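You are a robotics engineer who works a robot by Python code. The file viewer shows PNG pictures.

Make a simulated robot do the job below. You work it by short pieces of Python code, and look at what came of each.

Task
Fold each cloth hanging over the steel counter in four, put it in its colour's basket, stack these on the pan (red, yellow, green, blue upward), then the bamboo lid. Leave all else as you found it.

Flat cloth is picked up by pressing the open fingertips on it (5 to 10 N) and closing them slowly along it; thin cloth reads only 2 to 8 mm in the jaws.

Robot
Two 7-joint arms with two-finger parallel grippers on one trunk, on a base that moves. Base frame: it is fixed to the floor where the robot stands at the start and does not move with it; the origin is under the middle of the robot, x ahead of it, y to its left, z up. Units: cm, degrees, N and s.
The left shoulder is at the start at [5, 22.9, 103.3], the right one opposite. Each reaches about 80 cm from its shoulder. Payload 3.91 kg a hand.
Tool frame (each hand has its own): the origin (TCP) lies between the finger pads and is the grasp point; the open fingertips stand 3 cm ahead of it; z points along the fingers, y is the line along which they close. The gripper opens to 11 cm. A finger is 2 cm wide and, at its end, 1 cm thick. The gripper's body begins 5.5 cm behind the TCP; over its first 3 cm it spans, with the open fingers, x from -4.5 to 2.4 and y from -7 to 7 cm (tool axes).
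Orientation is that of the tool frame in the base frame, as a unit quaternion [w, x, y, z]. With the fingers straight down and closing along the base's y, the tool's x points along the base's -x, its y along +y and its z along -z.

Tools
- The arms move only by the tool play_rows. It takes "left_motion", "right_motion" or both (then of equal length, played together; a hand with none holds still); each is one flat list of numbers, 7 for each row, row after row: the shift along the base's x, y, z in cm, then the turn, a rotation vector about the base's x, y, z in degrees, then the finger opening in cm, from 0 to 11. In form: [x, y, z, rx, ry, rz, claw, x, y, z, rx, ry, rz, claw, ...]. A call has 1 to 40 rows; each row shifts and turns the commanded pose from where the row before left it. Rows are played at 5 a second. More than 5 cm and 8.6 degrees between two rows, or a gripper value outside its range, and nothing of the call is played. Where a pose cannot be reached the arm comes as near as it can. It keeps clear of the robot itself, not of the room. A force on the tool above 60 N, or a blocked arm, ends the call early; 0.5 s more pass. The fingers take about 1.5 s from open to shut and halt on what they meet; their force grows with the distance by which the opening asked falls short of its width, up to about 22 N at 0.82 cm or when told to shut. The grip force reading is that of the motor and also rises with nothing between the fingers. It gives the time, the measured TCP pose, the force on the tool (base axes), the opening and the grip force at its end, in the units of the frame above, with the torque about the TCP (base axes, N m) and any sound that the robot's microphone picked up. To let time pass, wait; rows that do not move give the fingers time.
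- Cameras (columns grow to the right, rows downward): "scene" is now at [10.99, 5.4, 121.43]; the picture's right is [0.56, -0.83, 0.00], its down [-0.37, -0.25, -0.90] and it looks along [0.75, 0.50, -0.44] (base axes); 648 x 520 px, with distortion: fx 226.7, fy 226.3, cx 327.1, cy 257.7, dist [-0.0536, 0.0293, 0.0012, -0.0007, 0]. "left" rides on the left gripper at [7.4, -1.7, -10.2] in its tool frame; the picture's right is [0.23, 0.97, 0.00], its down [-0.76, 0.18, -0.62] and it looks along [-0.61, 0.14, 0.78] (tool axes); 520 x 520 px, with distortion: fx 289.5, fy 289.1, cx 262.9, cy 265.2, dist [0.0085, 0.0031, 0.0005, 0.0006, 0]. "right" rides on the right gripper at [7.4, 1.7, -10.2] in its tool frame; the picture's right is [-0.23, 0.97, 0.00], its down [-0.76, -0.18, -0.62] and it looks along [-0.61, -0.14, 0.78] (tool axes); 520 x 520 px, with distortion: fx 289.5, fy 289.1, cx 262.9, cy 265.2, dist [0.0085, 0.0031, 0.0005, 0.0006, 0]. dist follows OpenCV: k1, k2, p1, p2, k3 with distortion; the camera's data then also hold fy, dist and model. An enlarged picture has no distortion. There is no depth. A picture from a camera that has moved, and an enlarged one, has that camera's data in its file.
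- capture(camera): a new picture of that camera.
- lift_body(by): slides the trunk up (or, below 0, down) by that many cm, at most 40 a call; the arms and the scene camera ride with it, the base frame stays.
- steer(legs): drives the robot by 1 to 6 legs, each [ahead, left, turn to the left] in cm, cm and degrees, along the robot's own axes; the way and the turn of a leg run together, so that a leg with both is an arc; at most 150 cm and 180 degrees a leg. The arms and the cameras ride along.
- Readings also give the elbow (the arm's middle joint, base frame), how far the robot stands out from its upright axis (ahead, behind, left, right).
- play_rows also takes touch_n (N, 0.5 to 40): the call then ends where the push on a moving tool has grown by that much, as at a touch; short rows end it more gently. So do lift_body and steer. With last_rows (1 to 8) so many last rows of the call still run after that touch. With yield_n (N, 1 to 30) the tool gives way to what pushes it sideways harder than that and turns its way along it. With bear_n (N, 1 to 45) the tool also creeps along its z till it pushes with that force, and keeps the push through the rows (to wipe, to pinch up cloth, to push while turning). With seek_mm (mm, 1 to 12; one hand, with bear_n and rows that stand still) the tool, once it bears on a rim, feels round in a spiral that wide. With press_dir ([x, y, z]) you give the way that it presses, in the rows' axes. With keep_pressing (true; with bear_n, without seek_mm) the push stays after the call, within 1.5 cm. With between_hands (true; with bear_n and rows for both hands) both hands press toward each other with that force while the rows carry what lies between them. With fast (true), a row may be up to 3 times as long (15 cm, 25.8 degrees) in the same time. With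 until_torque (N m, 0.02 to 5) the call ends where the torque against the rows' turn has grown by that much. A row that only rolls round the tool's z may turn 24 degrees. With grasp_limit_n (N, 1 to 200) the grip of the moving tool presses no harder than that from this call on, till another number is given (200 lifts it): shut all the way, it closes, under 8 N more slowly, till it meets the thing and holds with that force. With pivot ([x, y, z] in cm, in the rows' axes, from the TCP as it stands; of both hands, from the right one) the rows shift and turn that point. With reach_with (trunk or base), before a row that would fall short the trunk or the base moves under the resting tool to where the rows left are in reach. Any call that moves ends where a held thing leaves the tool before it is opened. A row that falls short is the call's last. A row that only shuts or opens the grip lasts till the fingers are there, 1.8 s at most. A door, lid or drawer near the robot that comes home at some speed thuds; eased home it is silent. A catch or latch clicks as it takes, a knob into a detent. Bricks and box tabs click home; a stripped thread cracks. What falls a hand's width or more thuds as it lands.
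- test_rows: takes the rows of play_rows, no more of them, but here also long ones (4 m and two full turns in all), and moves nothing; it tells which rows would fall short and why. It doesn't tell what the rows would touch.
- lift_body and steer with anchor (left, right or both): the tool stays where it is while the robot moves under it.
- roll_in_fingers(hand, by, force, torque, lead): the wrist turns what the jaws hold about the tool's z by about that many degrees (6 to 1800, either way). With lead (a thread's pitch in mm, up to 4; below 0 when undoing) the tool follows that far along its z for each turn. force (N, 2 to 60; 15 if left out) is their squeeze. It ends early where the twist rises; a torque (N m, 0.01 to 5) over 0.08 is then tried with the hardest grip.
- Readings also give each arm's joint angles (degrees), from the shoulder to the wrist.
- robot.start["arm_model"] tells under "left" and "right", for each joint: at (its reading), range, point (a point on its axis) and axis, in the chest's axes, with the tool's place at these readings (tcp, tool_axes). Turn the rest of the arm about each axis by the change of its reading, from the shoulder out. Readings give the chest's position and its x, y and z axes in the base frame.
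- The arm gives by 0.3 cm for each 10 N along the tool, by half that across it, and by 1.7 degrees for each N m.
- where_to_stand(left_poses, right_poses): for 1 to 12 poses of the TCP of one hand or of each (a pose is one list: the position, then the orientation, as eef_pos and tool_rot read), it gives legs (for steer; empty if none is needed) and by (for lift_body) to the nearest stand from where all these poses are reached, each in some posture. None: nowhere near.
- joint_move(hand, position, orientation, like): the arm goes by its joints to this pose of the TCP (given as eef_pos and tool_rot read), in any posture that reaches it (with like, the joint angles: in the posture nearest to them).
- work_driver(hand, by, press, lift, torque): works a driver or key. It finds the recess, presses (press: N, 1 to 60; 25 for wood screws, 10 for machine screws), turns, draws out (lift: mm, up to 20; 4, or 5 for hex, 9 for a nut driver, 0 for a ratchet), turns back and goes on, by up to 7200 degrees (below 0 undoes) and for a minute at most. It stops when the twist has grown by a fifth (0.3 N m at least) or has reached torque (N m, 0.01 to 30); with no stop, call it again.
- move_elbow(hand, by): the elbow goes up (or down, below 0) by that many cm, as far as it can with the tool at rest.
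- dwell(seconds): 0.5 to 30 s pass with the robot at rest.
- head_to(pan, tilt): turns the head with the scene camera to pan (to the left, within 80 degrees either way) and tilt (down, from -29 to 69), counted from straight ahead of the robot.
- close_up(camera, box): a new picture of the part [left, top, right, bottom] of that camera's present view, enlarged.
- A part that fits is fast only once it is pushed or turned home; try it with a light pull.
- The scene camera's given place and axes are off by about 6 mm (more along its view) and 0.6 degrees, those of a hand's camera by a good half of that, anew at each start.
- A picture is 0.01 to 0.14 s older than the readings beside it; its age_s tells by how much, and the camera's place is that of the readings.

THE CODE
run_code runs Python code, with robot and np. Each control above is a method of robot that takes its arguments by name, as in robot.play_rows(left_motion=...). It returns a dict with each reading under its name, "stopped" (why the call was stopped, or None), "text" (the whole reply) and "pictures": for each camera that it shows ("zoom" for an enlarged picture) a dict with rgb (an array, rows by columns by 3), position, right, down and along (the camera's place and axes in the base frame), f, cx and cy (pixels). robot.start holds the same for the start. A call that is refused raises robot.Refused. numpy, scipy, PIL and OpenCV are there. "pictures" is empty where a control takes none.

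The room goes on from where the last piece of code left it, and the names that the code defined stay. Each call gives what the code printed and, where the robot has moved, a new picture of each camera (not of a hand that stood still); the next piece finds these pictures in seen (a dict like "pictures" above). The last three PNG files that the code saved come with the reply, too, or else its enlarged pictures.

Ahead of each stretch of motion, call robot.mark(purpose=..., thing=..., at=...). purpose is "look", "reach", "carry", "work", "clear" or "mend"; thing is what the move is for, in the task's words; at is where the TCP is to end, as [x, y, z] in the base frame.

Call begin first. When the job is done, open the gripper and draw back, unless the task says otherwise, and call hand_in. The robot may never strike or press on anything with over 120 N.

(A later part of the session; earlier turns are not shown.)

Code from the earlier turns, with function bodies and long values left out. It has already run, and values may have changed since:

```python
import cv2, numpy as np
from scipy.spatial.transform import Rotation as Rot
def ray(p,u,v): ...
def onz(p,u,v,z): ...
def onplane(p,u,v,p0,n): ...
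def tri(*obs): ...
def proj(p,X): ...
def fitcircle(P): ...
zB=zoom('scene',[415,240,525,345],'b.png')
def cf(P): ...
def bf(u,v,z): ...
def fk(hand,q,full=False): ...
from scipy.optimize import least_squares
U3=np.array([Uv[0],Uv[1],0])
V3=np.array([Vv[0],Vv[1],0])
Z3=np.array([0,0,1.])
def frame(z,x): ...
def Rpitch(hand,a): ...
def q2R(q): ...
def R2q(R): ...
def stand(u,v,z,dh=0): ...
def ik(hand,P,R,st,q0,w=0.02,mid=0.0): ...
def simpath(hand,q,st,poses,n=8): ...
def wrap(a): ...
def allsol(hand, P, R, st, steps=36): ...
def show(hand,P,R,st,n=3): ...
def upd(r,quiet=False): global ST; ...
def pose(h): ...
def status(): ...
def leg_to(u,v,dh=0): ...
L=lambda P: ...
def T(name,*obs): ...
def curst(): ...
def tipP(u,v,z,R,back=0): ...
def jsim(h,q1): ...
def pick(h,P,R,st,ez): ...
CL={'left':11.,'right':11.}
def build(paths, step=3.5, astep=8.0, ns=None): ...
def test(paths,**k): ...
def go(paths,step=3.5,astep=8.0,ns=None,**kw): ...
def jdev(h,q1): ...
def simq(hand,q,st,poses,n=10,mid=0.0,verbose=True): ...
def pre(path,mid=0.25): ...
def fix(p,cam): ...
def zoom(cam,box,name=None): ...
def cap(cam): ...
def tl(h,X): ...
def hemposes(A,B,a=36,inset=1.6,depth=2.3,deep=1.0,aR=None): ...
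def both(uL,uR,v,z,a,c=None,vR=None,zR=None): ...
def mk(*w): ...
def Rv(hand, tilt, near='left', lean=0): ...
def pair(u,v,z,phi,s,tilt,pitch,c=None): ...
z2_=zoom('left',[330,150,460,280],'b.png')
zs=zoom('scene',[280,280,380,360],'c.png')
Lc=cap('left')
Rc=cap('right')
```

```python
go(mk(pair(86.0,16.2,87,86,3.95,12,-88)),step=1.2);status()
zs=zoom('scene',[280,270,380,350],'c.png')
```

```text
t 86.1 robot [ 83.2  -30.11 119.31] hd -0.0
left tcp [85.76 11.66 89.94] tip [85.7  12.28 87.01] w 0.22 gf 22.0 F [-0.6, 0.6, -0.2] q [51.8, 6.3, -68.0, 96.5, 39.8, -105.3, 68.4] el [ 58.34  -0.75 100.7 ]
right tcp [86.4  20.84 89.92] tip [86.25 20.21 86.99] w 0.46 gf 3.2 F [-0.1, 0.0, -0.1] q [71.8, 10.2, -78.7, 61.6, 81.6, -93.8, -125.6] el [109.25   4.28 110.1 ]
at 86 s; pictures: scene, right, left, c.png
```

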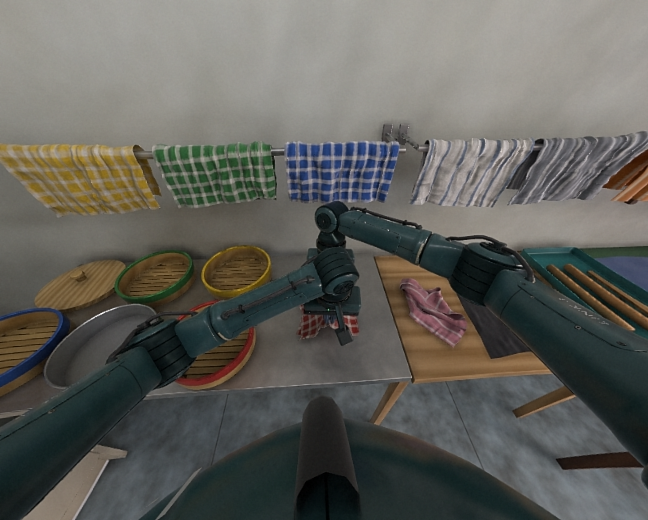

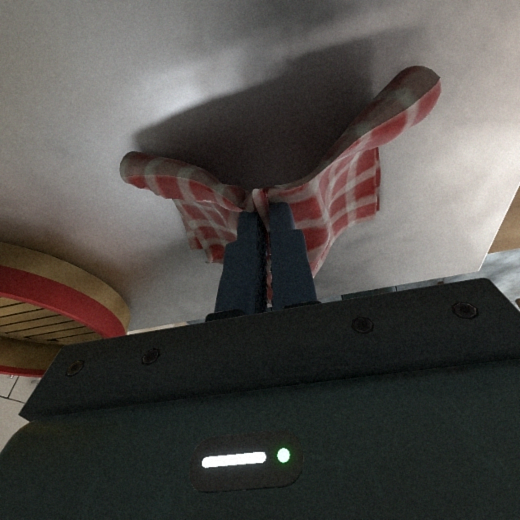

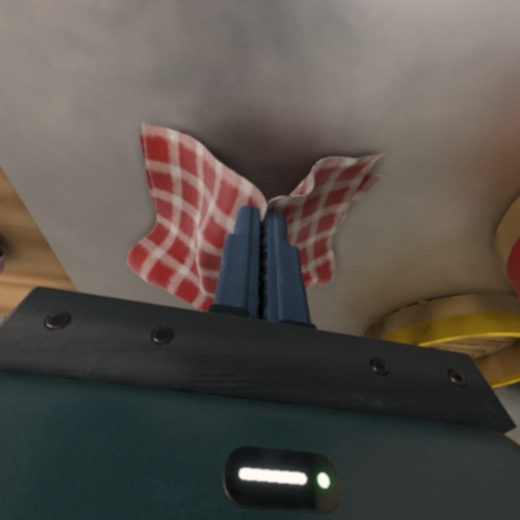

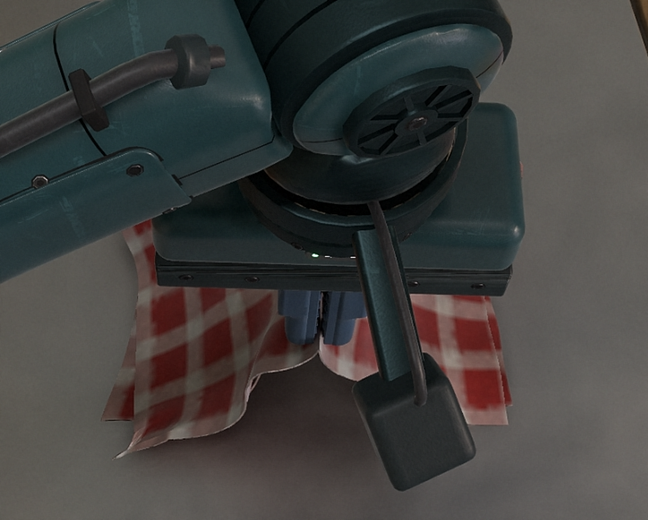

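```python
path=mk(pair(86,13,93,78,3.95,12,-86),pair(85,10.5,98,40,3.95,12,-76),pair(83,12,100.5,0,3.95,12,-62))
pre(path);r=test(path)
if 'short' not in r['text']:
    robot.mark(purpose='carry',thing='red cloth',at=L(pair(56.4,6,85,0,3.95,12,-62)[1][0]))
    go(path,step=2,astep=6);status()
    zs=zoom('scene',[250,240,390,352],'c.png')
```

```text
left [  61.    8.  -71.  107.   52. -111.   72.] 0.0 elbow [ 57.27   1.89 105.  ] min z 101.1
  left [  77.   17.  -79.  119.   64. -104.   44.] 0.0 elbow [ 52.5    3.89 112.87] min z 105.8
  left [ 85.  33. -85. 127.  60. -83.   0.] 0.0 elbow [ 44.52   1.26 117.13] min z 113.5
  right [  76.   19.  -78.   80.   88.  -95. -108.] 0.0 elbow [113.94   4.   112.34] min z 110.2
  right [ 75.  35. -73. 109.  84. -83. -60.] 0.0 elbow [122.11   0.59 113.16] min z 112.4
  right [ 77.  33. -76. 127.  57. -90.  -3.] 0.0 elbow [121.01   1.35 113.61] min z 113.2
13 rows: every row is in reach
t 90.4 robot [ 83.2  -30.11 119.34] hd -0.0
left tcp [ 78.48  10.57 103.07] tip [ 79.12  11.96 100.49] w 0.22 gf 22.3 F [-0.4, -0.2, -0.2] q [85.0, 33.5, -84.9, 127.0, 59.4, -82.8, 0.9] el [ 44.46   1.15 117.2 ]
right tcp [ 87.47  10.6  103.07] tip [ 86.85  11.98 100.48] w 0.2 gf 21.8 F [-0.4, 0.3, -0.2] q [69.8, 31.0, -69.5, 127.2, 53.7, -95.1, -6.3] el [120.07   1.04 110.51]
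at 91 s; pictures: scene, right, left, c.png
```

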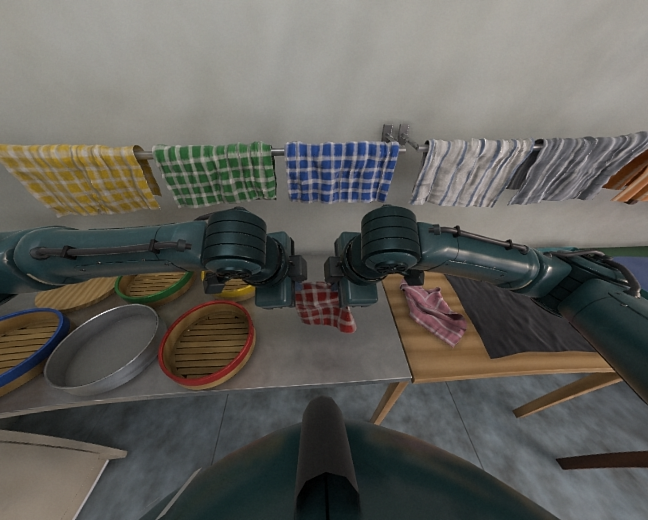

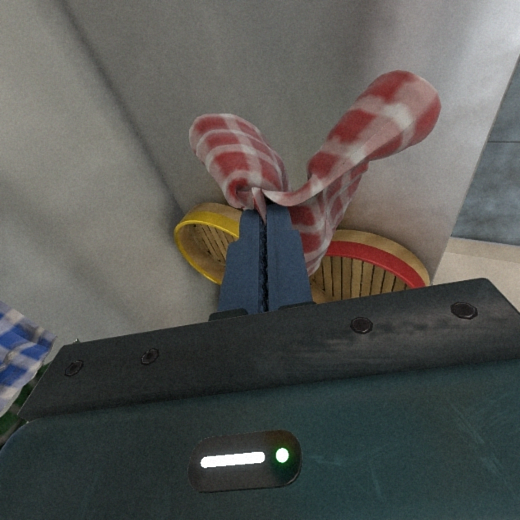

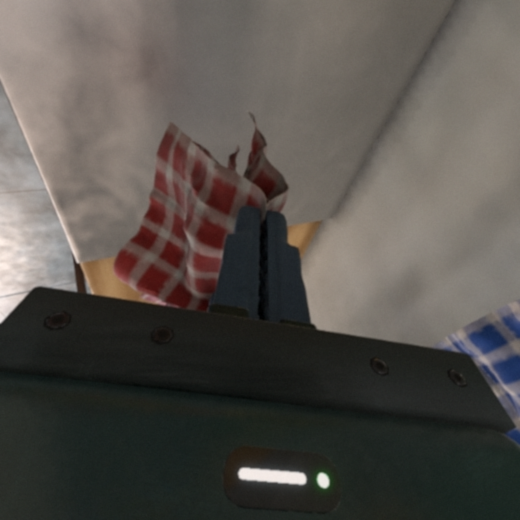

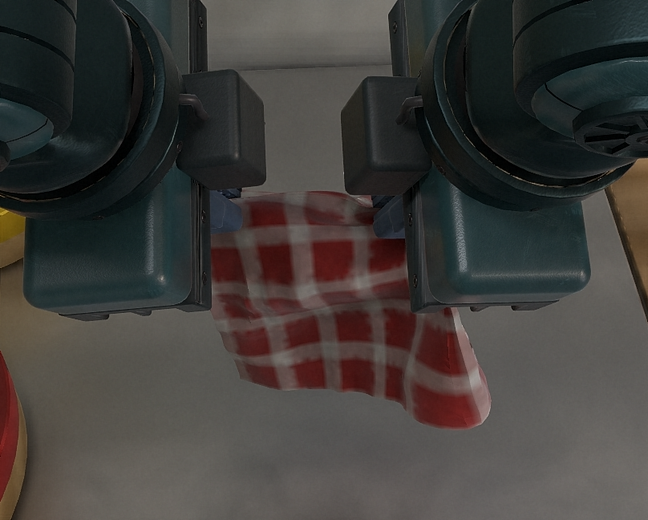

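```python
zl=zoom('left',[100,90,330,320],'a.png');zr=zoom('right',[170,50,450,330],'b.png')
```

```text
at 91 s; pictures: a.png, b.png
```

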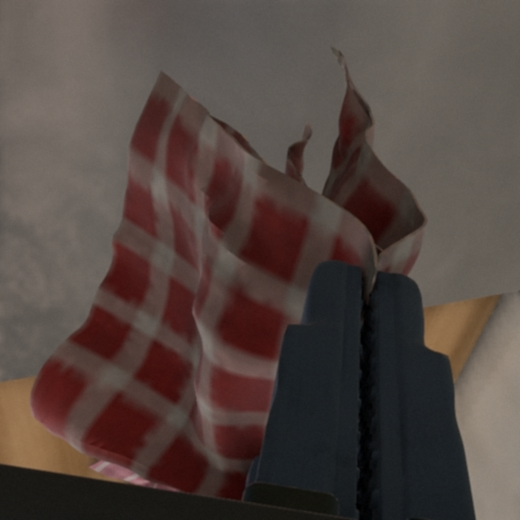

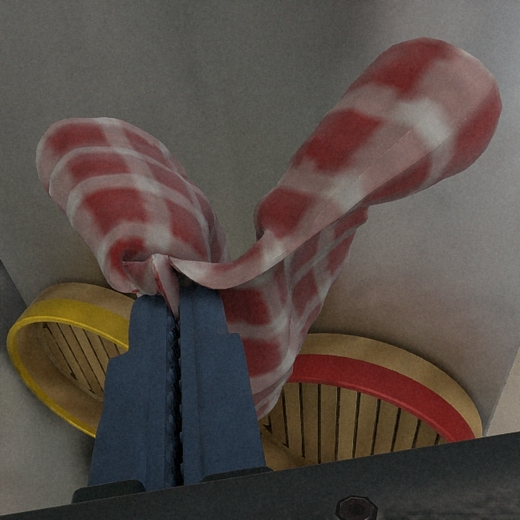

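```python
zRB=zoom('scene',[145,285,275,400],'a.png')
upd(robot.steer(legs=[leg_to(48,-34,0)]));status()
zRB2=zoom('scene',[300,275,430,385],'b.png')
```

```text
t 95.2 robot [ 48.05 -34.56 119.37] hd 0.9
left tcp [ 42.97   6.17 103.07] tip [ 43.6    7.58 100.49] w 0.22 gf 21.8 F [-0.1, -0.5, -0.4] q [84.9, 33.6, -84.9, 127.1, 59.4, -82.9, 1.0] el [  9.04  -3.57 117.21]
right tcp [ 52.05   6.35 103.08] tip [ 51.42   7.72 100.49] w 0.2 gf 22.2 F [-0.5, 0.6, 0.2] q [69.8, 31.1, -69.4, 127.2, 53.8, -95.0, -6.4] el [ 84.69  -2.95 110.49]
at 96 s; pictures: scene, right, left, a.png, b.png
```

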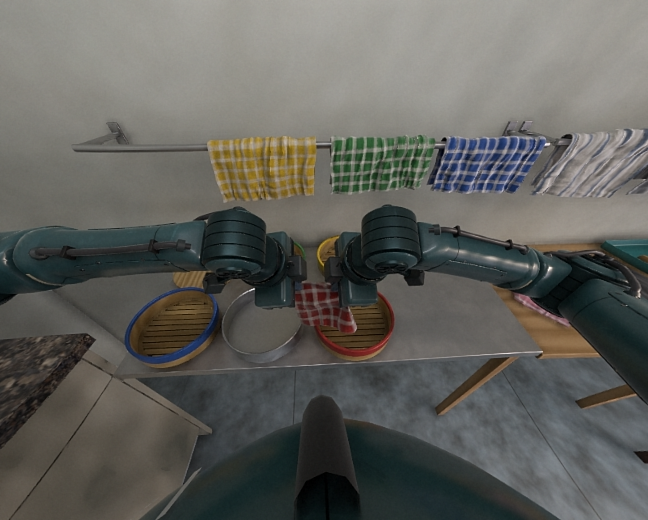

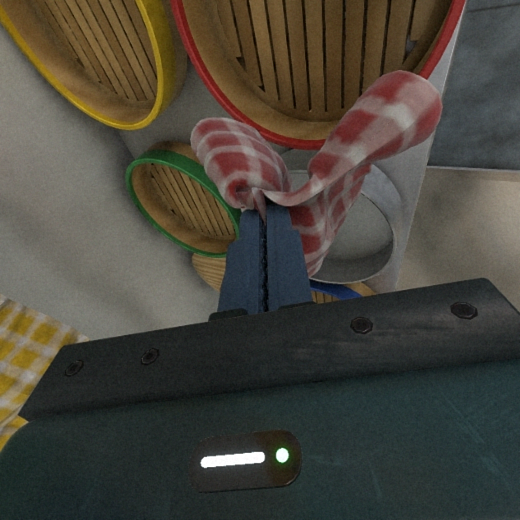

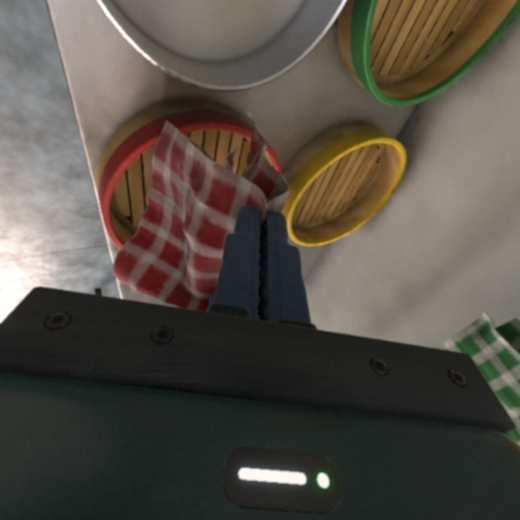

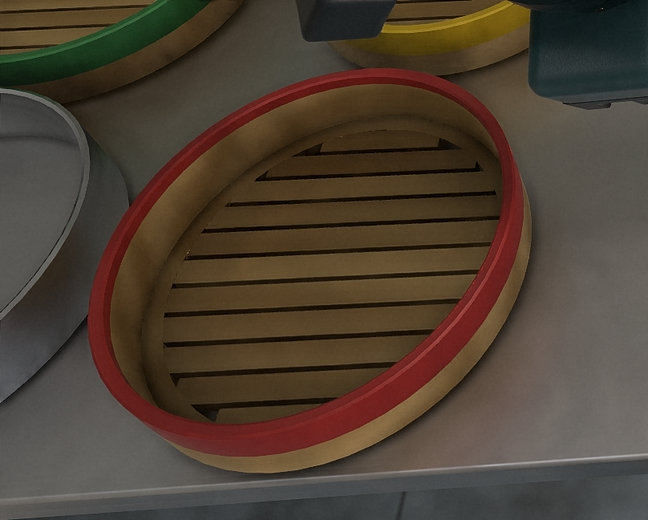

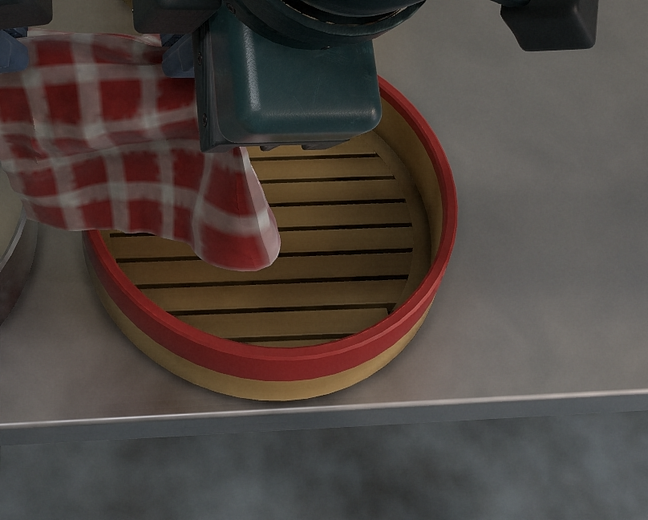

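```python
Rc=cap('right');Lc=cap('left')
def fitring(obs,x0):
    # obs: list of (pic, pts, ring index); x=[u,v,z,r0,r1..]
    def f(x):
        return np.concatenate([[np.linalg.norm(cf(onz(p,a,b,x[2]))[:2]-x[:2])-x[3+k] for a,b in pts] for p,pts,k in obs])
    s=least_squares(f,x0);return s.x,np.std(s.fun)
print('rim',fitring([(zRB,[(87,320),(130,205),(230,112),(370,68),(460,85),(510,150)],0),(zRB,[(245,423),(160,407),(400,362),(470,285),(500,200)],1),
 (zRB2,[(380,76),(430,125),(457,200)],0),(zRB2,[(280,348),(170,313),(110,250),(400,305),(440,240)],1),
 (zB,[(106,260),(240,192),(420,235),(520,315)],0)],[56,10,85.8,10.3,9.6]))
print('floor',fitring([(zRB,[(163,330),(190,250),(260,178),(380,130),(450,143),(495,190)],0),(zRB2,[(380,155),(405,200),(412,260),(390,312)],0),(zB,[(160,268),(235,258),(345,285),(425,330),(485,400)],0)],[56,10,81,8.5]))
T('slat',(zRB,481,169),(zRB2,379,155));T('slat',(zRB,496,193),(zRB2,396,177));T('slat',(zRB,499,218),(zRB2,405,200))
zs=zoom('scene',[270,255,390,351],'c.png')
```

```text
rim (array([56.64, 10.44, 85.48, 10.48,  9.76]), np.float64(0.17047345376675022))
floor (array([56.68, 10.37, 81.51,  8.77]), np.float64(0.06757092704872521))
slat [64.14 14.06 83.15] [0.7, 0.7]
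slat [65.04 12.96 82.37] [0.66, 0.66]
slat [65.35 11.66 81.88] [0.64, 0.64]
at 96 s; pictures: c.png
```

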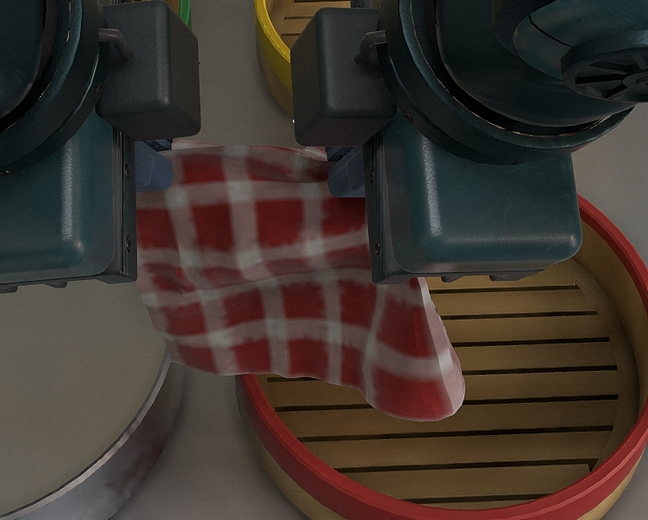

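```python
T('near left',(zs,170,361),(Lc,169,122))
T('near right tube',(zs,445,415),(Rc,435,100),(Lc,116,270))
for z in(89.5,90.5): print(z,'far left',cf(onz(Lc,250,113,z)),'inner',cf(onz(Lc,237,147,z)),'far right',cf(onz(Rc,205,118,z)))
```

```text
near left [43.91  5.87 89.53] [0.0, 0.0]
near right tube [54.33  0.96 93.25] [0.45, 0.58, 0.24]
89.5 far left [43.09 11.89 89.5 ] inner [45.84 11.37 89.5 ] far right [51.25 19.03 89.5 ]
90.5 far left [42.61 11.33 90.5 ] inner [45.22 10.83 90.5 ] far right [51.76 18.14 90.5 ]
at 96 s; pictures: none, as the robot has not moved
```

```python
path=mk(pair(56.1,14,97.5,0,3.95,12,-25))
pre(path);r=test(path)
if 'short' not in r['text']:
    go(path,step=2,astep=5.5);status()
```

```text
left [  78.   15. -104.  116.    5.  -86.   15.] 0.0 elbow [ 18.48  -0.55 112.33] min z 112.3
  right [ 55.  53. -83. 134.  -3. -69.  -3.] 0.0 elbow [ 93.96 -11.95 107.98] min z 108.0
5 rows: every row is in reach
t 98.2 robot [ 48.03 -34.56 119.44] hd 0.9
left tcp [51.46 11.38 98.76] tip [52.08 14.04 97.53] w 0.2 gf 22.0 F [-1.2, -0.1, -0.4] q [77.3, 14.6, -104.1, 115.8, 5.1, -86.3, 14.6] el [ 18.43  -0.56 112.31]
right tcp [60.6  11.41 98.73] tip [59.98 14.07 97.49] w 0.2 gf 22.1 F [-0.5, 0.0, 0.2] q [53.9, 52.6, -81.6, 133.5, -3.7, -69.1, -4.4] el [ 93.85 -12.17 107.69]
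at 98 s; pictures: scene, right, left
```

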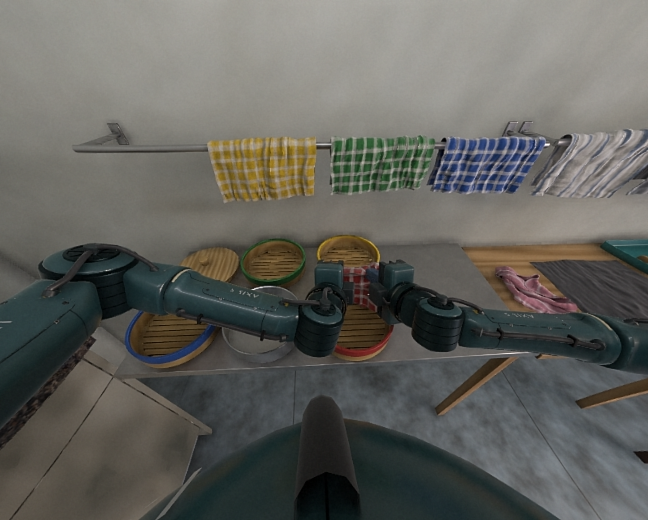

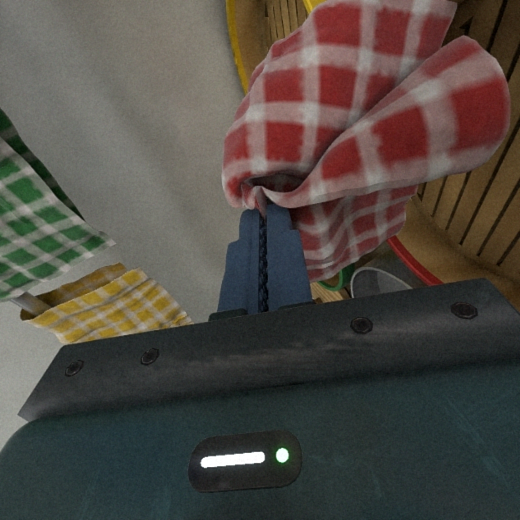

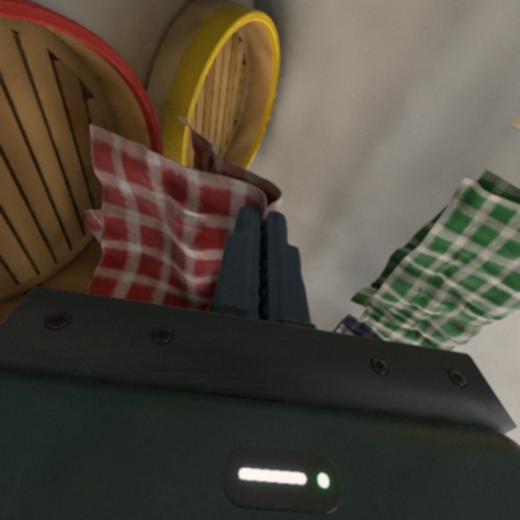

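```python
Rc=cap('right');Lc=cap('left')
zs=zoom('scene',[315,250,405,322],'c.png');zl=zoom('left',[60,90,300,330],'a.png')
for z in(86,87,88,89): print(z,'near left',cf(onz(Lc,90,125,z)),'far left',cf(onz(Lc,180,118,z)),'inner',cf(onz(Lc,85,214,z)),'near right',cf(onz(Rc,503,80,z)),'far right',cf(onz(Rc,455,5,z)))
```

```text
86 near left [51.79 14.39 86.  ] far left [53.71 22.58 86.  ] inner [57.27 12.52 86.  ] near right [63.01 11.66 86.  ] far right [65.41 14.86 86.  ]
87 near left [51.14 13.62 87.  ] far left [52.93 21.26 87.  ] inner [56.24 11.88 87.  ] near right [63.49 11.08 87.  ] far right [65.73 14.07 87.  ]
88 near left [50.48 12.85 88.  ] far left [52.14 19.93 88.  ] inner [55.22 11.24 88.  ] near right [63.97 10.51 88.  ] far right [66.04 13.28 88.  ]
89 near left [49.83 12.08 89.  ] far left [51.35 18.61 89.  ] inner [54.19 10.59 89.  ] near right [64.44  9.93 89.  ] far right [66.36 12.48 89.  ]
at 99 s; pictures: c.png, a.png
```

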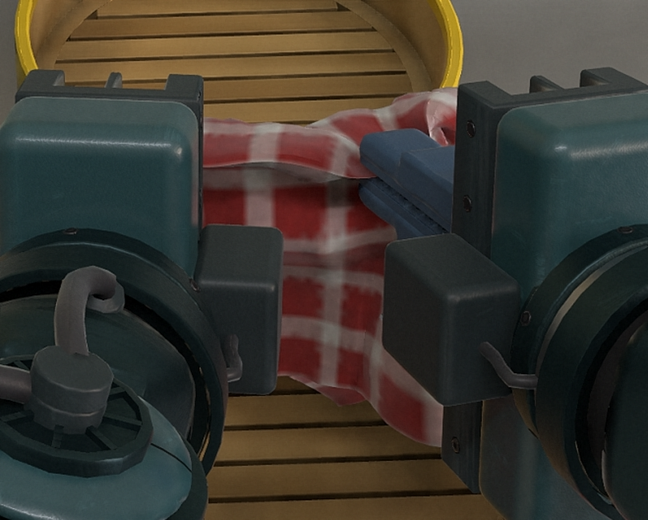

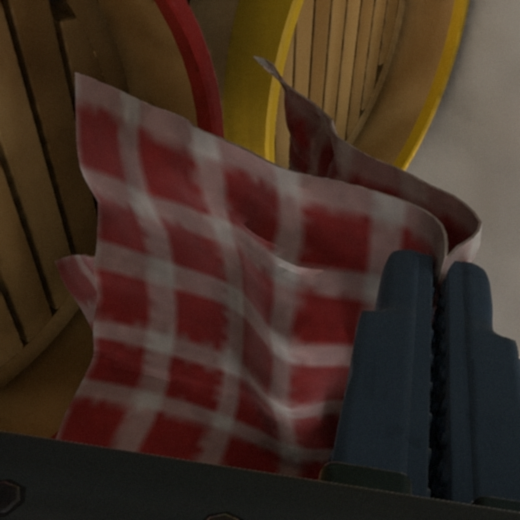

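```python
def pair3(u,v,z,e,fw,s,tilt,pitch,c=None):
    e=np.array(e,float);e=e[0]*U3+e[1]*V3+e[2]*Z3;e/=np.linalg.norm(e)
    fw=fw[0]*U3+fw[1]*V3+fw[2]*Z3;fw=fw-e*(e@fw);fw/=np.linalg.norm(fw);up=np.cross(e,fw)
    p=np.radians(pitch);t=np.radians(tilt);z0=np.cos(p)*fw+np.sin(p)*up;C=bf(u,v,z);o=[]
    for sg in(-1,1):
        R=frame(np.cos(t)*z0-sg*np.sin(t)*e,sg*e);o.append((C+sg*s*e-3*R[:,2],R,c))
    return tuple(o)
cs=lambda a:(np.cos(np.radians(a)),np.sin(np.radians(a)))
c_,s_=cs(50)
path=mk(pair3(56.5,15,102.5,(c_,0,s_),(0,1,0),3.95,12,-35))
pre(path);r=test(path)
if 'short' not in r['text']:
    robot.mark(purpose='mend',thing='red cloth',at=L(path['right'][0][0]))
    go(path,step=2,astep=6);status()
    zs=zoom('scene',[290,220,430,332],'c.png')
```

```text
  left [ 59.  28. -89. 116. -16. -53.  49.] 0.0 elbow [ 11.71  -5.97 105.07] min z 105.1
  right [  84.   27.  -90.  124.   29. -114.  -37.] 0.0 elbow [ 82.54  -0.66 116.68] min z 108.1
7 rows: every row is in reach
t 101.3 robot [ 48.03 -34.56 119.46] hd 0.9
left tcp [ 52.16  12.64 100.1 ] tip [53.87 15.03 99.5 ] w 0.2 gf 21.3 F [-1.1, 0.2, -0.8] q [60.6, 28.5, -90.3, 116.1, -15.9, -52.0, 50.0] el [ 11.48  -5.74 105.6 ]
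right tcp [ 58.13  12.51 107.1 ] tip [ 59.04  14.91 105.54] w 0.2 gf 22.4 F [-0.3, 0.1, -0.6] q [82.3, 26.8, -87.6, 123.5, 27.3, -115.3, -38.8] el [ 82.35  -0.72 115.71]
at 102 s; pictures: scene, right, left, c.png
```

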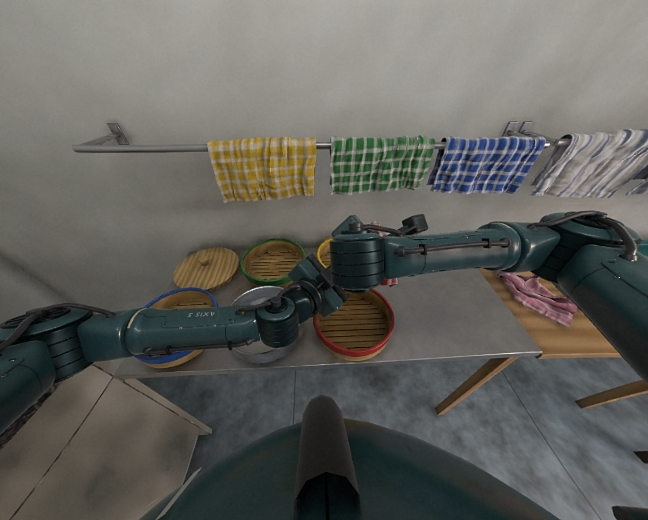

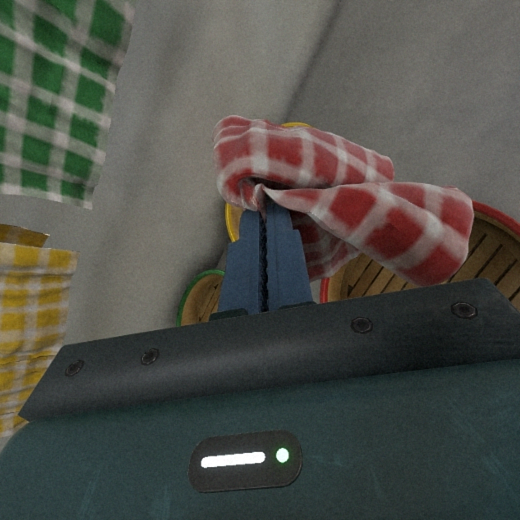

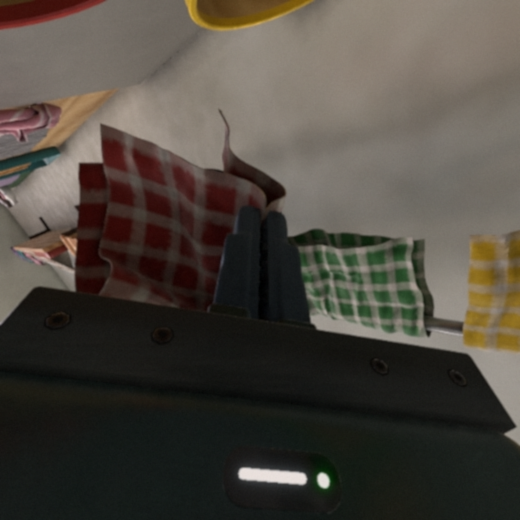

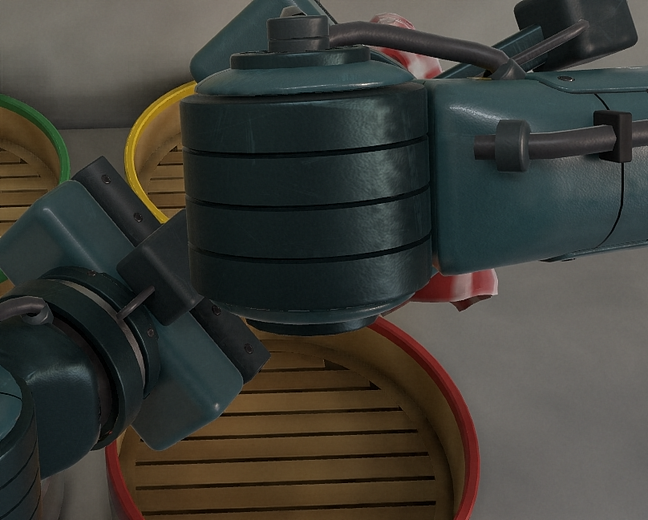

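```python
zl=zoom('left',[55,85,305,335],'a.png');zr=zoom('right',[200,70,490,360],'b.png')
Lc=cap('left');Rc=cap('right')
P,R=pose('left');tip=P+3*R[:,2]
for nm,(u,v) in dict(B=(101,125),C=(79,164),A=(219,109)).items():
    o,d=ray(Lc,u,v);print(nm,[(cf(o+t*d),round(np.linalg.norm(o+t*d-tip),1)) for t in(21,23,25,27)])
```

```text
B [(array([62.25, 13.86, 91.93]), np.float64(11.3)), (array([64.04, 14.71, 91.64]), np.float64(12.9)), (array([65.82, 15.56, 91.35]), np.float64(14.5)), (array([67.61, 16.41, 91.06]), np.float64(16.2))]
C [(array([63.23, 11.95, 93.42]), np.float64(11.6)), (array([65.1 , 12.62, 93.27]), np.float64(13.1)), (array([66.98, 13.29, 93.12]), np.float64(14.7)), (array([68.86, 13.96, 92.97]), np.float64(16.4))]
A [(array([58.42, 19.58, 93.25]), np.float64(9.0)), (array([59.85, 20.98, 93.08]), np.float64(10.6)), (array([61.27, 22.38, 92.91]), np.float64(12.3)), (array([62.69, 23.77, 92.74]), np.float64(14.1))]
at 102 s; pictures: a.png, b.png
```

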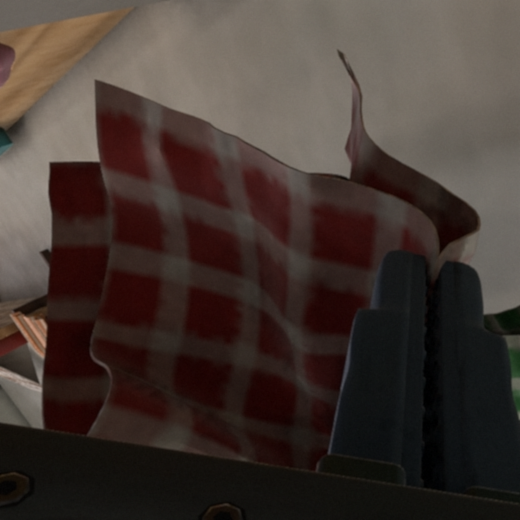

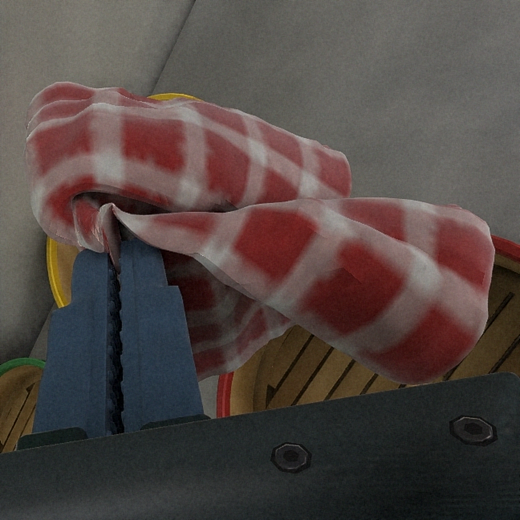

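```python
def pr(u,v,z,phi,al,pitch,c=None,s=3.95,tilt=12):
    cp,sp=cs(phi);ca,sa=cs(al)
    return pair3(u,v,z,(cp*ca,sp*ca,sa),(-sp,cp,0),s,tilt,pitch,c)
def boxpts(x,y,z,d=0.7):
    g=[np.linspace(a,b,max(2,int(np.ceil((b-a)/d))+1)) for a,b in(x,y,z)]
    P=np.stack(np.meshgrid(*g,indexing='ij'),-1).reshape(-1,3)
    m=np.zeros(len(P),bool)
    for k,(a,b) in enumerate((x,y,z)): m|=np.isclose(P[:,k],a)|np.isclose(P[:,k],b)
    return P[m]
BODY=np.vstack([boxpts((-2.4,2.4),(-7.2,7.2),(-12,-5.5)),boxpts((-4.5,0),(-2.5,2.5),(-9,-5.5)),boxpts((-4.5,4.5),(-4.5,4.5),(-23,-12),1.2)])
def handpts(h,w):
    s=-1 if h=='left' else 1
    cam=boxpts((6,11),(1.7*s-2.5,1.7*s+2.5),(-14,-9))
    F=np.vstack([boxpts((-1,1),(sg*w/2,sg*(w/2+1))[::sg],(1,3),0.4) for sg in(1,-1)]+[boxpts((-1,1),(sg*w/2,sg*(w/2+1.5))[::sg],(-5.5,1),0.5) for sg in(1,-1)])
    return F,np.vstack([BODY,cam])
RINGS={'red':[56.6,10.4,85.6],'yellow':[58.0,33.2,85.6],'green':[33.6,32.5,85.6],'blue':[11.3,10.5,85.6],'pan':[33.8,10.3,85.8]}
def clear(h,P,R,w,skip=()):
    out=[]
    for pts in handpts(h,w):
        Q=cf(pts@R.T+P);best=(99,'')
        for k,(u,v,z) in RINGS.items():
            if k in skip: continue
            dr=np.abs(np.hypot(Q[:,0]-u,Q[:,1]-v)-10.05)-0.4;dz=Q[:,2]-z
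            d=np.where((dr<0)&(dz<0),np.maximum(dr,dz),np.hypot(np.maximum(dr,0),np.maximum(dz,0))).min()
            if d<best[0]: best=(round(float(d),1),k)
        m=Q[:,1]>-0.5
        if m.any() and Q[m,2].min()-80<best[0]: best=(round(float(Q[m,2].min()-80),1),'top')
        out.append(best)
    return out
def chk(path,n=5,skip=()):
    for h in path:
        P,R=pose(h);c=CL[h];res=[]
        for P1,R1,c1 in path[h]:
            P1=P if P1 is None else P1;R1=R if R1 is None else R1;c1=c if c1 is None else c1
            rv=Rot.from_matrix(R1@R.T).as_rotvec()
            o=[clear(h,P+(P1-P)*k/n,Rot.from_rotvec(rv*k/n).as_matrix()@R,max(0.3,c+(c1-c)*k/n),skip) for k in range(1,n+1)]
            res.append((min(x[0] for x in o),min(x[1] for x in o)));P,R,c=P1,R1,c1
        print(h,res)
path=mk(pr(48.0,12.5,98.5,28,46,-35),pr(48.8,11.3,93,28,42,-38),pr(52.5,8.7,89.5,17,24,-47),pr(56.3,5.8,85.2,0,0,-58),pr(56.3,5.8,85.2,0,0,-58,1.6))
chk(path);pre(path);test(path)
```

```text
left [((8.6, 'pan'), (3.9, 'pan')), ((3.3, 'red'), (3.1, 'pan')), ((1.5, 'red'), (3.3, 'pan')), ((0.7, 'red'), (4.6, 'pan')), ((0.3, 'red'), (5.6, 'red'))]
right [((14.8, 'red'), (15.1, 'red')), ((9.9, 'red'), (9.6, 'red')), ((8.4, 'red'), (6.8, 'red')), ((1.0, 'red'), (5.5, 'red')), ((0.5, 'red'), (5.5, 'red'))]
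  left [ 47.  25. -90. 122. -29. -89.  49.] 0.0 elbow [13.18 -9.22 99.75] min z 99.7
  left [ 42.  25. -91. 118. -31. -85.  49.] 0.0 elbow [ 13.29 -11.18  97.8 ] min z 97.8
  left [ 47.  25. -91. 121.  -7. -80.  29.] 0.0 elbow [13.17 -9.1  99.89] min z 98.0
  left [ 58.  16. -91. 113.  25. -83.   3.] 0.0 elbow [ 17.73  -4.65 103.24] min z 100.2
  left [ 58.  16. -91. 113.  25. -83.   3.] 0.0 elbow [ 17.73  -4.61 103.3 ] min z 103.2
  right [ 81.  29. -95. 127.  21. -88. -46.] 0.0 elbow [ 83.52  -1.33 114.95] min z 114.9
  right [ 74.  31. -98. 126.  15. -86. -41.] 0.0 elbow [ 84.33  -2.43 111.74] min z 111.7
  right [ 66.  39. -92. 129.  22. -85. -26.] 0.0 elbow [ 88.14  -5.78 108.95] min z 109.0
  right [ 52.  53. -86. 130.  25. -68.  -7.] 0.0 elbow [ 93.85 -12.56 107.12] min z 107.1
  right [ 52.  53. -85. 130.  25. -69.  -7.] 0.0 elbow [ 93.84 -12.67 106.97] min z 107.0
16 rows: every row is in reach
at 102 s; pictures: scene
```

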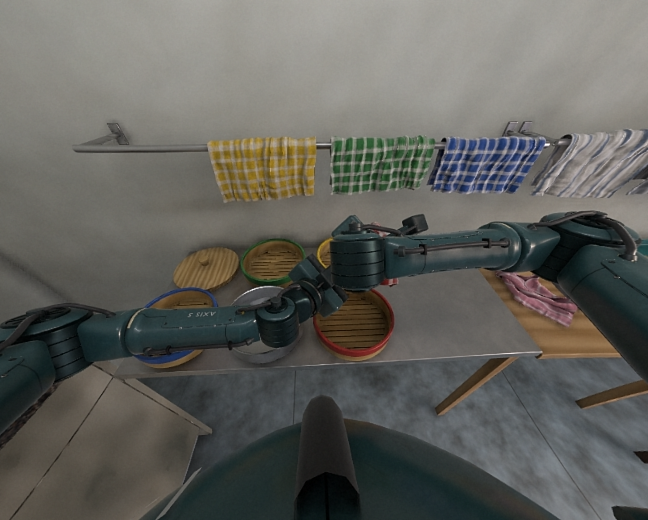

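```python
path=mk(pr(48.0,13.2,98,28,46,-35),pr(48.3,12.4,93,28,42,-37),pr(50.5,10.5,90.8,22,33,-42))
chk(path)
robot.mark(purpose='carry',thing='red cloth',at=L(pr(56.3,5.8,85.2,0,0,-58)[1][0]))
go(path,step=[2,1.3,1.2],astep=5);status()
zs=zoom('scene',[290,255,430,367],'c.png')
```

```text
left [((8.1, 'pan'), (3.4, 'pan')), ((3.3, 'red'), (2.0, 'pan')), ((1.7, 'red'), (2.2, 'pan'))]
right [((14.3, 'red'), (14.7, 'red')), ((9.5, 'red'), (9.8, 'red')), ((9.0, 'red'), (7.5, 'red'))]
t 105.2 robot [ 48.03 -34.56 119.38] hd 0.9
left tcp [46.88  6.56 89.93] tip [47.52  9.18 88.62] w 0.2 gf 22.3 F [-0.9, 0.3, -0.9] q [49.3, 25.9, -96.2, 119.6, -17.7, -81.7, 44.0] el [ 12.86  -8.6  100.5 ]
right tcp [53.81  9.47 95.  ] tip [53.49 11.7  93.02] w 0.2 gf 22.3 F [-0.2, 0.1, -0.2] q [68.7, 33.8, -94.1, 126.4, 17.6, -85.9, -34.5] el [ 85.9   -3.99 109.5 ]
at 106 s; pictures: scene, right, left, c.png
```

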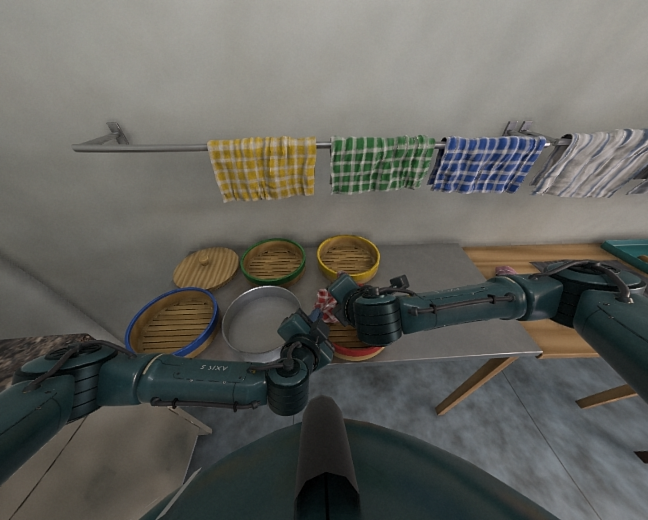

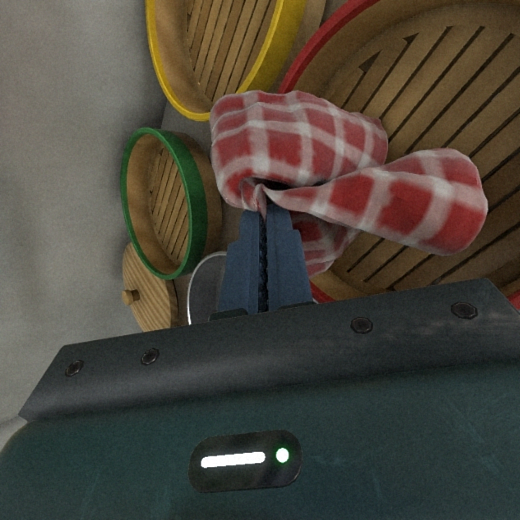

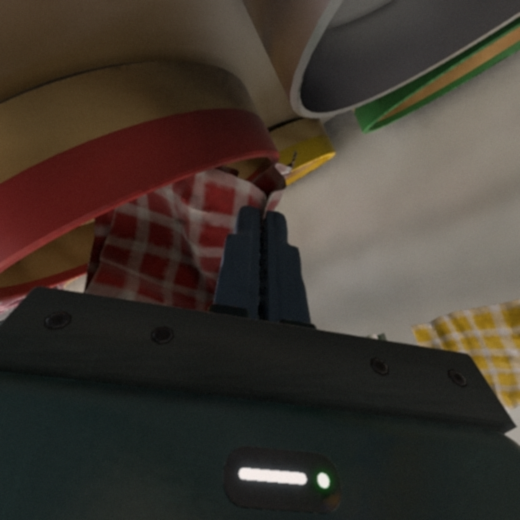

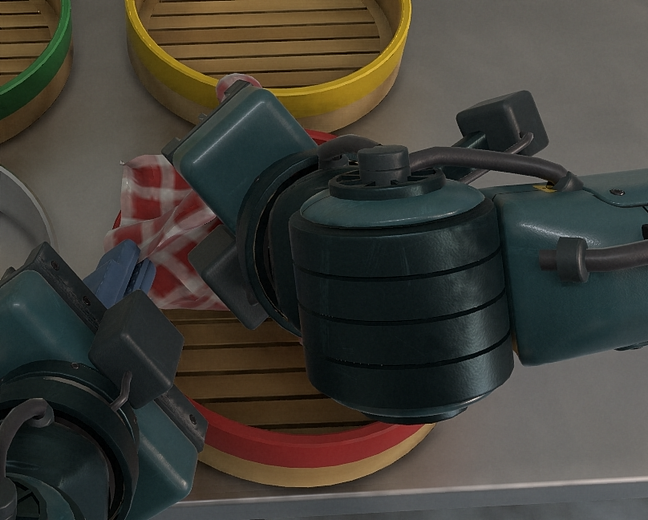

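```python
path=mk(pr(53.6,9.2,90.8,10,15,-30),pr(55.6,6.8,88.3,3,4,-30),pr(56.3,5.6,85.5,0,0,-42))
chk(path);pre(path);r=test(path)
if 'short' not in r['text']:
    go(path,step=1.1,astep=5);status()
    zs=zoom('scene',[290,265,420,369],'c.png')
```

```text
left [((2.0, 'red'), (3.3, 'pan')), ((2.0, 'red'), (3.9, 'red')), ((0.2, 'red'), (4.8, 'red'))]
right [((8.2, 'red'), (4.5, 'red')), ((3.4, 'red'), (4.0, 'red')), ((0.5, 'red'), (4.6, 'red'))]
  left [  53.   19. -100.  118.  -16.  -90.   24.] 0.0 elbow [ 16.34  -6.54 101.07] min z 100.5
  left [  52.   16. -102.  117.  -14.  -90.   13.] 0.0 elbow [ 17.92  -6.46 100.51] min z 100.5
  left [ 51.  16. -96. 116.   1. -87.   6.] 0.0 elbow [ 17.96  -6.6  100.31] min z 100.3
  right [ 56.  48. -93. 133.  -4. -74. -15.] 0.0 elbow [ 92.01 -10.4  106.77] min z 106.8
  right [ 44.  52. -92. 134. -17. -71.  -1.] 0.0 elbow [ 93.81 -14.51 104.64] min z 104.6
  right [ 43.  53. -89. 134.  -4. -69.   1.] 0.0 elbow [ 94.15 -14.96 104.74] min z 104.6
7 rows: every row is in reach
t 109.0 robot [ 48.03 -34.56 119.36] hd 0.9
left tcp [51.79  3.5  87.45] tip [52.42  5.68 85.48] w 0.2 gf 22.2 F [-0.3, -0.3, -0.7] q [58.2, 14.9, -102.1, 115.5, 4.4, -86.1, 11.8] el [ 18.4   -4.53 102.9 ]
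right tcp [60.95  3.49 87.47] tip [60.34  5.68 85.51] w 0.2 gf 22.4 F [-0.4, 0.2, 0.0] q [47.2, 53.2, -93.2, 133.5, -4.3, -69.3, 3.3] el [ 94.07 -14.11 105.59]
at 109 s; pictures: scene, right, left, c.png
```

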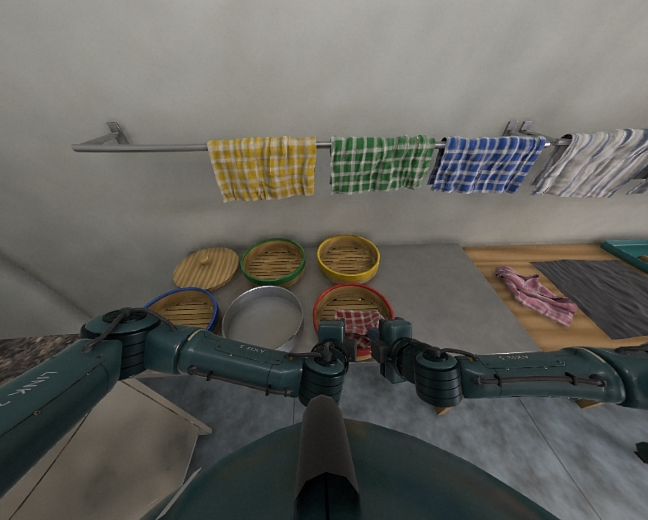

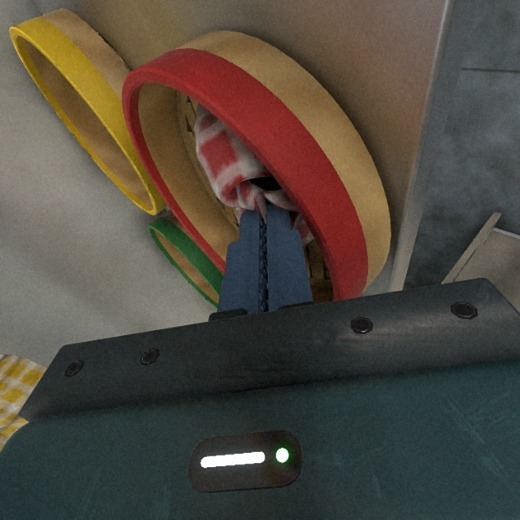

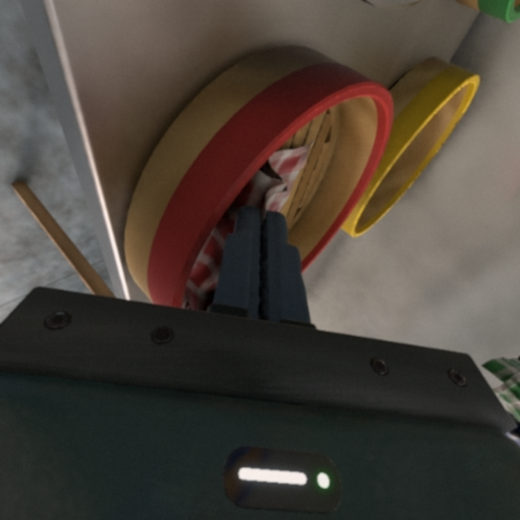

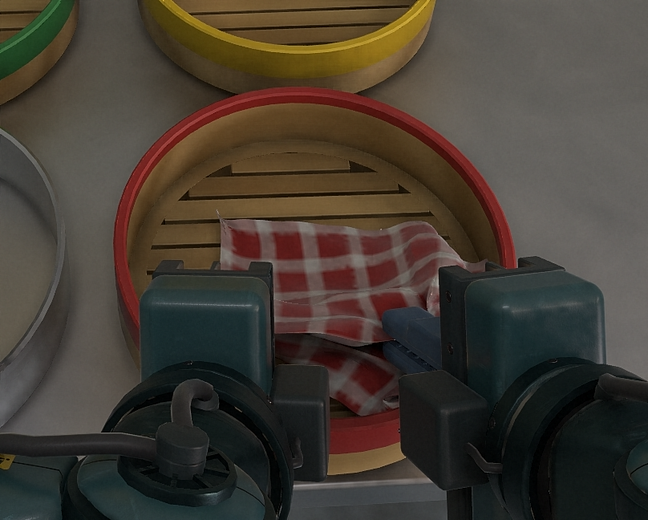

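```python
robot.mark(purpose='mend',thing='red cloth',at=L(pr(86,14,81,90,0,-90)[1][0]))
path=mk(pr(56.3,8,91,0,4,-48),pr(54,12,100.5,5,12,-66))
chk(path);pre(path)
go(path,step=2.2,astep=6)
upd(robot.steer(legs=[leg_to(83,-33,0)]));status()
path=mk(pr(86.5,13,98,45,12,-80),pr(86,12.5,93.5,88,8,-90))
pre(path);r=test(path)
```

```text
left [((1.3, 'red'), (5.3, 'red')), ((6.9, 'red'), (9.3, 'red'))]
right [((1.7, 'red'), (5.2, 'red')), ((8.4, 'red'), (10.2, 'red'))]
  left [ 63.  18. -92. 118.  19. -84.   7.] 0.0 elbow [ 16.77  -3.47 105.59] min z 103.2
  left [ 72.  24. -73. 114.  54. -80.  -1.] 0.0 elbow [ 13.57  -2.49 110.79] min z 106.1
  right [ 59.  51. -86. 136.  21. -77.  -6.] 0.0 elbow [ 93.41 -10.88 108.65] min z 105.9
  right [ 81.  38. -75. 118.  65. -94. -23.] 0.0 elbow [ 87.64  -3.43 115.67] min z 109.3
t 114.9 robot [ 81.23 -33.12 119.35] hd 0.1
left tcp [ 83.16  12.01 102.22] tip [84.24 13.3  99.74] w 0.2 gf 22.4 F [-0.4, 0.0, -0.5] q [71.7, 24.2, -73.4, 114.0, 54.0, -80.1, -1.0] el [ 47.45  -0.35 110.81]
right tcp [ 92.1   12.63 104.06] tip [ 91.96  13.82 101.31] w 0.2 gf 22.0 F [-0.5, 0.4, -0.1] q [80.4, 37.5, -75.0, 117.7, 65.1, -93.8, -22.8] el [121.49  -2.34 115.48]
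  left [ 69.  17. -74. 114.  50. -96.  42.] 0.0 elbow [ 51.16   0.27 109.01] min z 109.0
  left [  64.    7.  -76.  105.   47. -104.   84.] 0.0 elbow [ 56.43   0.08 106.41] min z 106.4
  right [ 83.  31. -79.  98.  81. -89. -71.] 0.0 elbow [118.43  -0.42 116.27] min z 115.7
  right [  83.   18.  -86.   80.   87.  -92. -116.] 0.0 elbow [111.73   2.06 115.98] min z 116.0
12 rows: every row is in reach
at 116 s; pictures: scene, right, left
```

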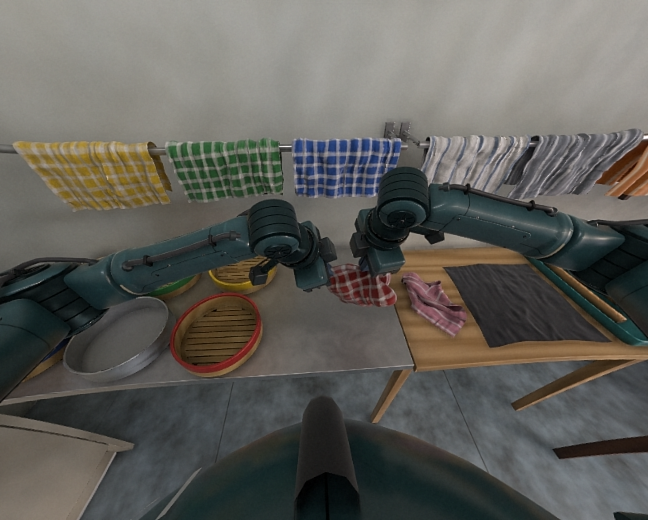

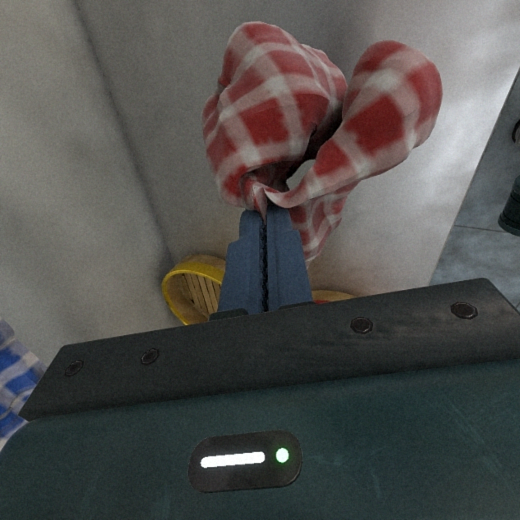

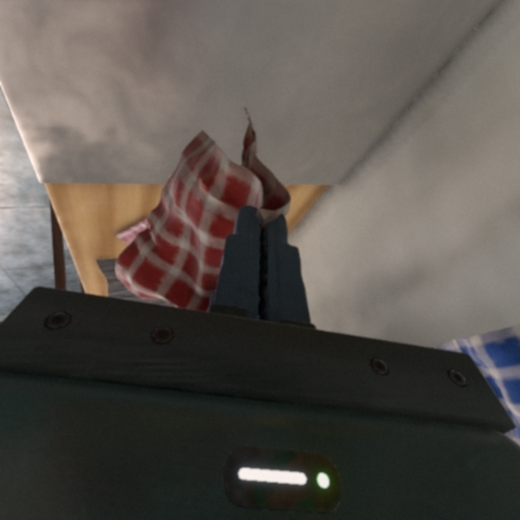

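```python
path=mk(pr(85.5,13,98,45,10,-80),pr(83,12.5,93.5,88,5,-90))
go(path,step=2,astep=6.5);status()
zs=zoom('scene',[260,250,390,354],'c.png')
```

```text
t 119.3 robot [ 81.25 -33.13 119.34] hd 0.1
left tcp [82.87  7.69 95.99] tip [82.9   8.57 93.12] w 0.2 gf 21.7 F [0.2, 0.3, -0.4] q [66.9, 13.0, -76.9, 108.1, 53.2, -102.3, 84.2] el [ 53.31   0.26 107.79]
right tcp [83.13 16.7  96.71] tip [83.12 16.34 93.73] w 0.2 gf 22.3 F [0.0, -0.1, -0.2] q [80.2, 11.3, -81.8, 72.5, 85.1, -96.2, -117.4] el [108.33   2.49 114.41]
at 120 s; pictures: scene, right, left, c.png
```

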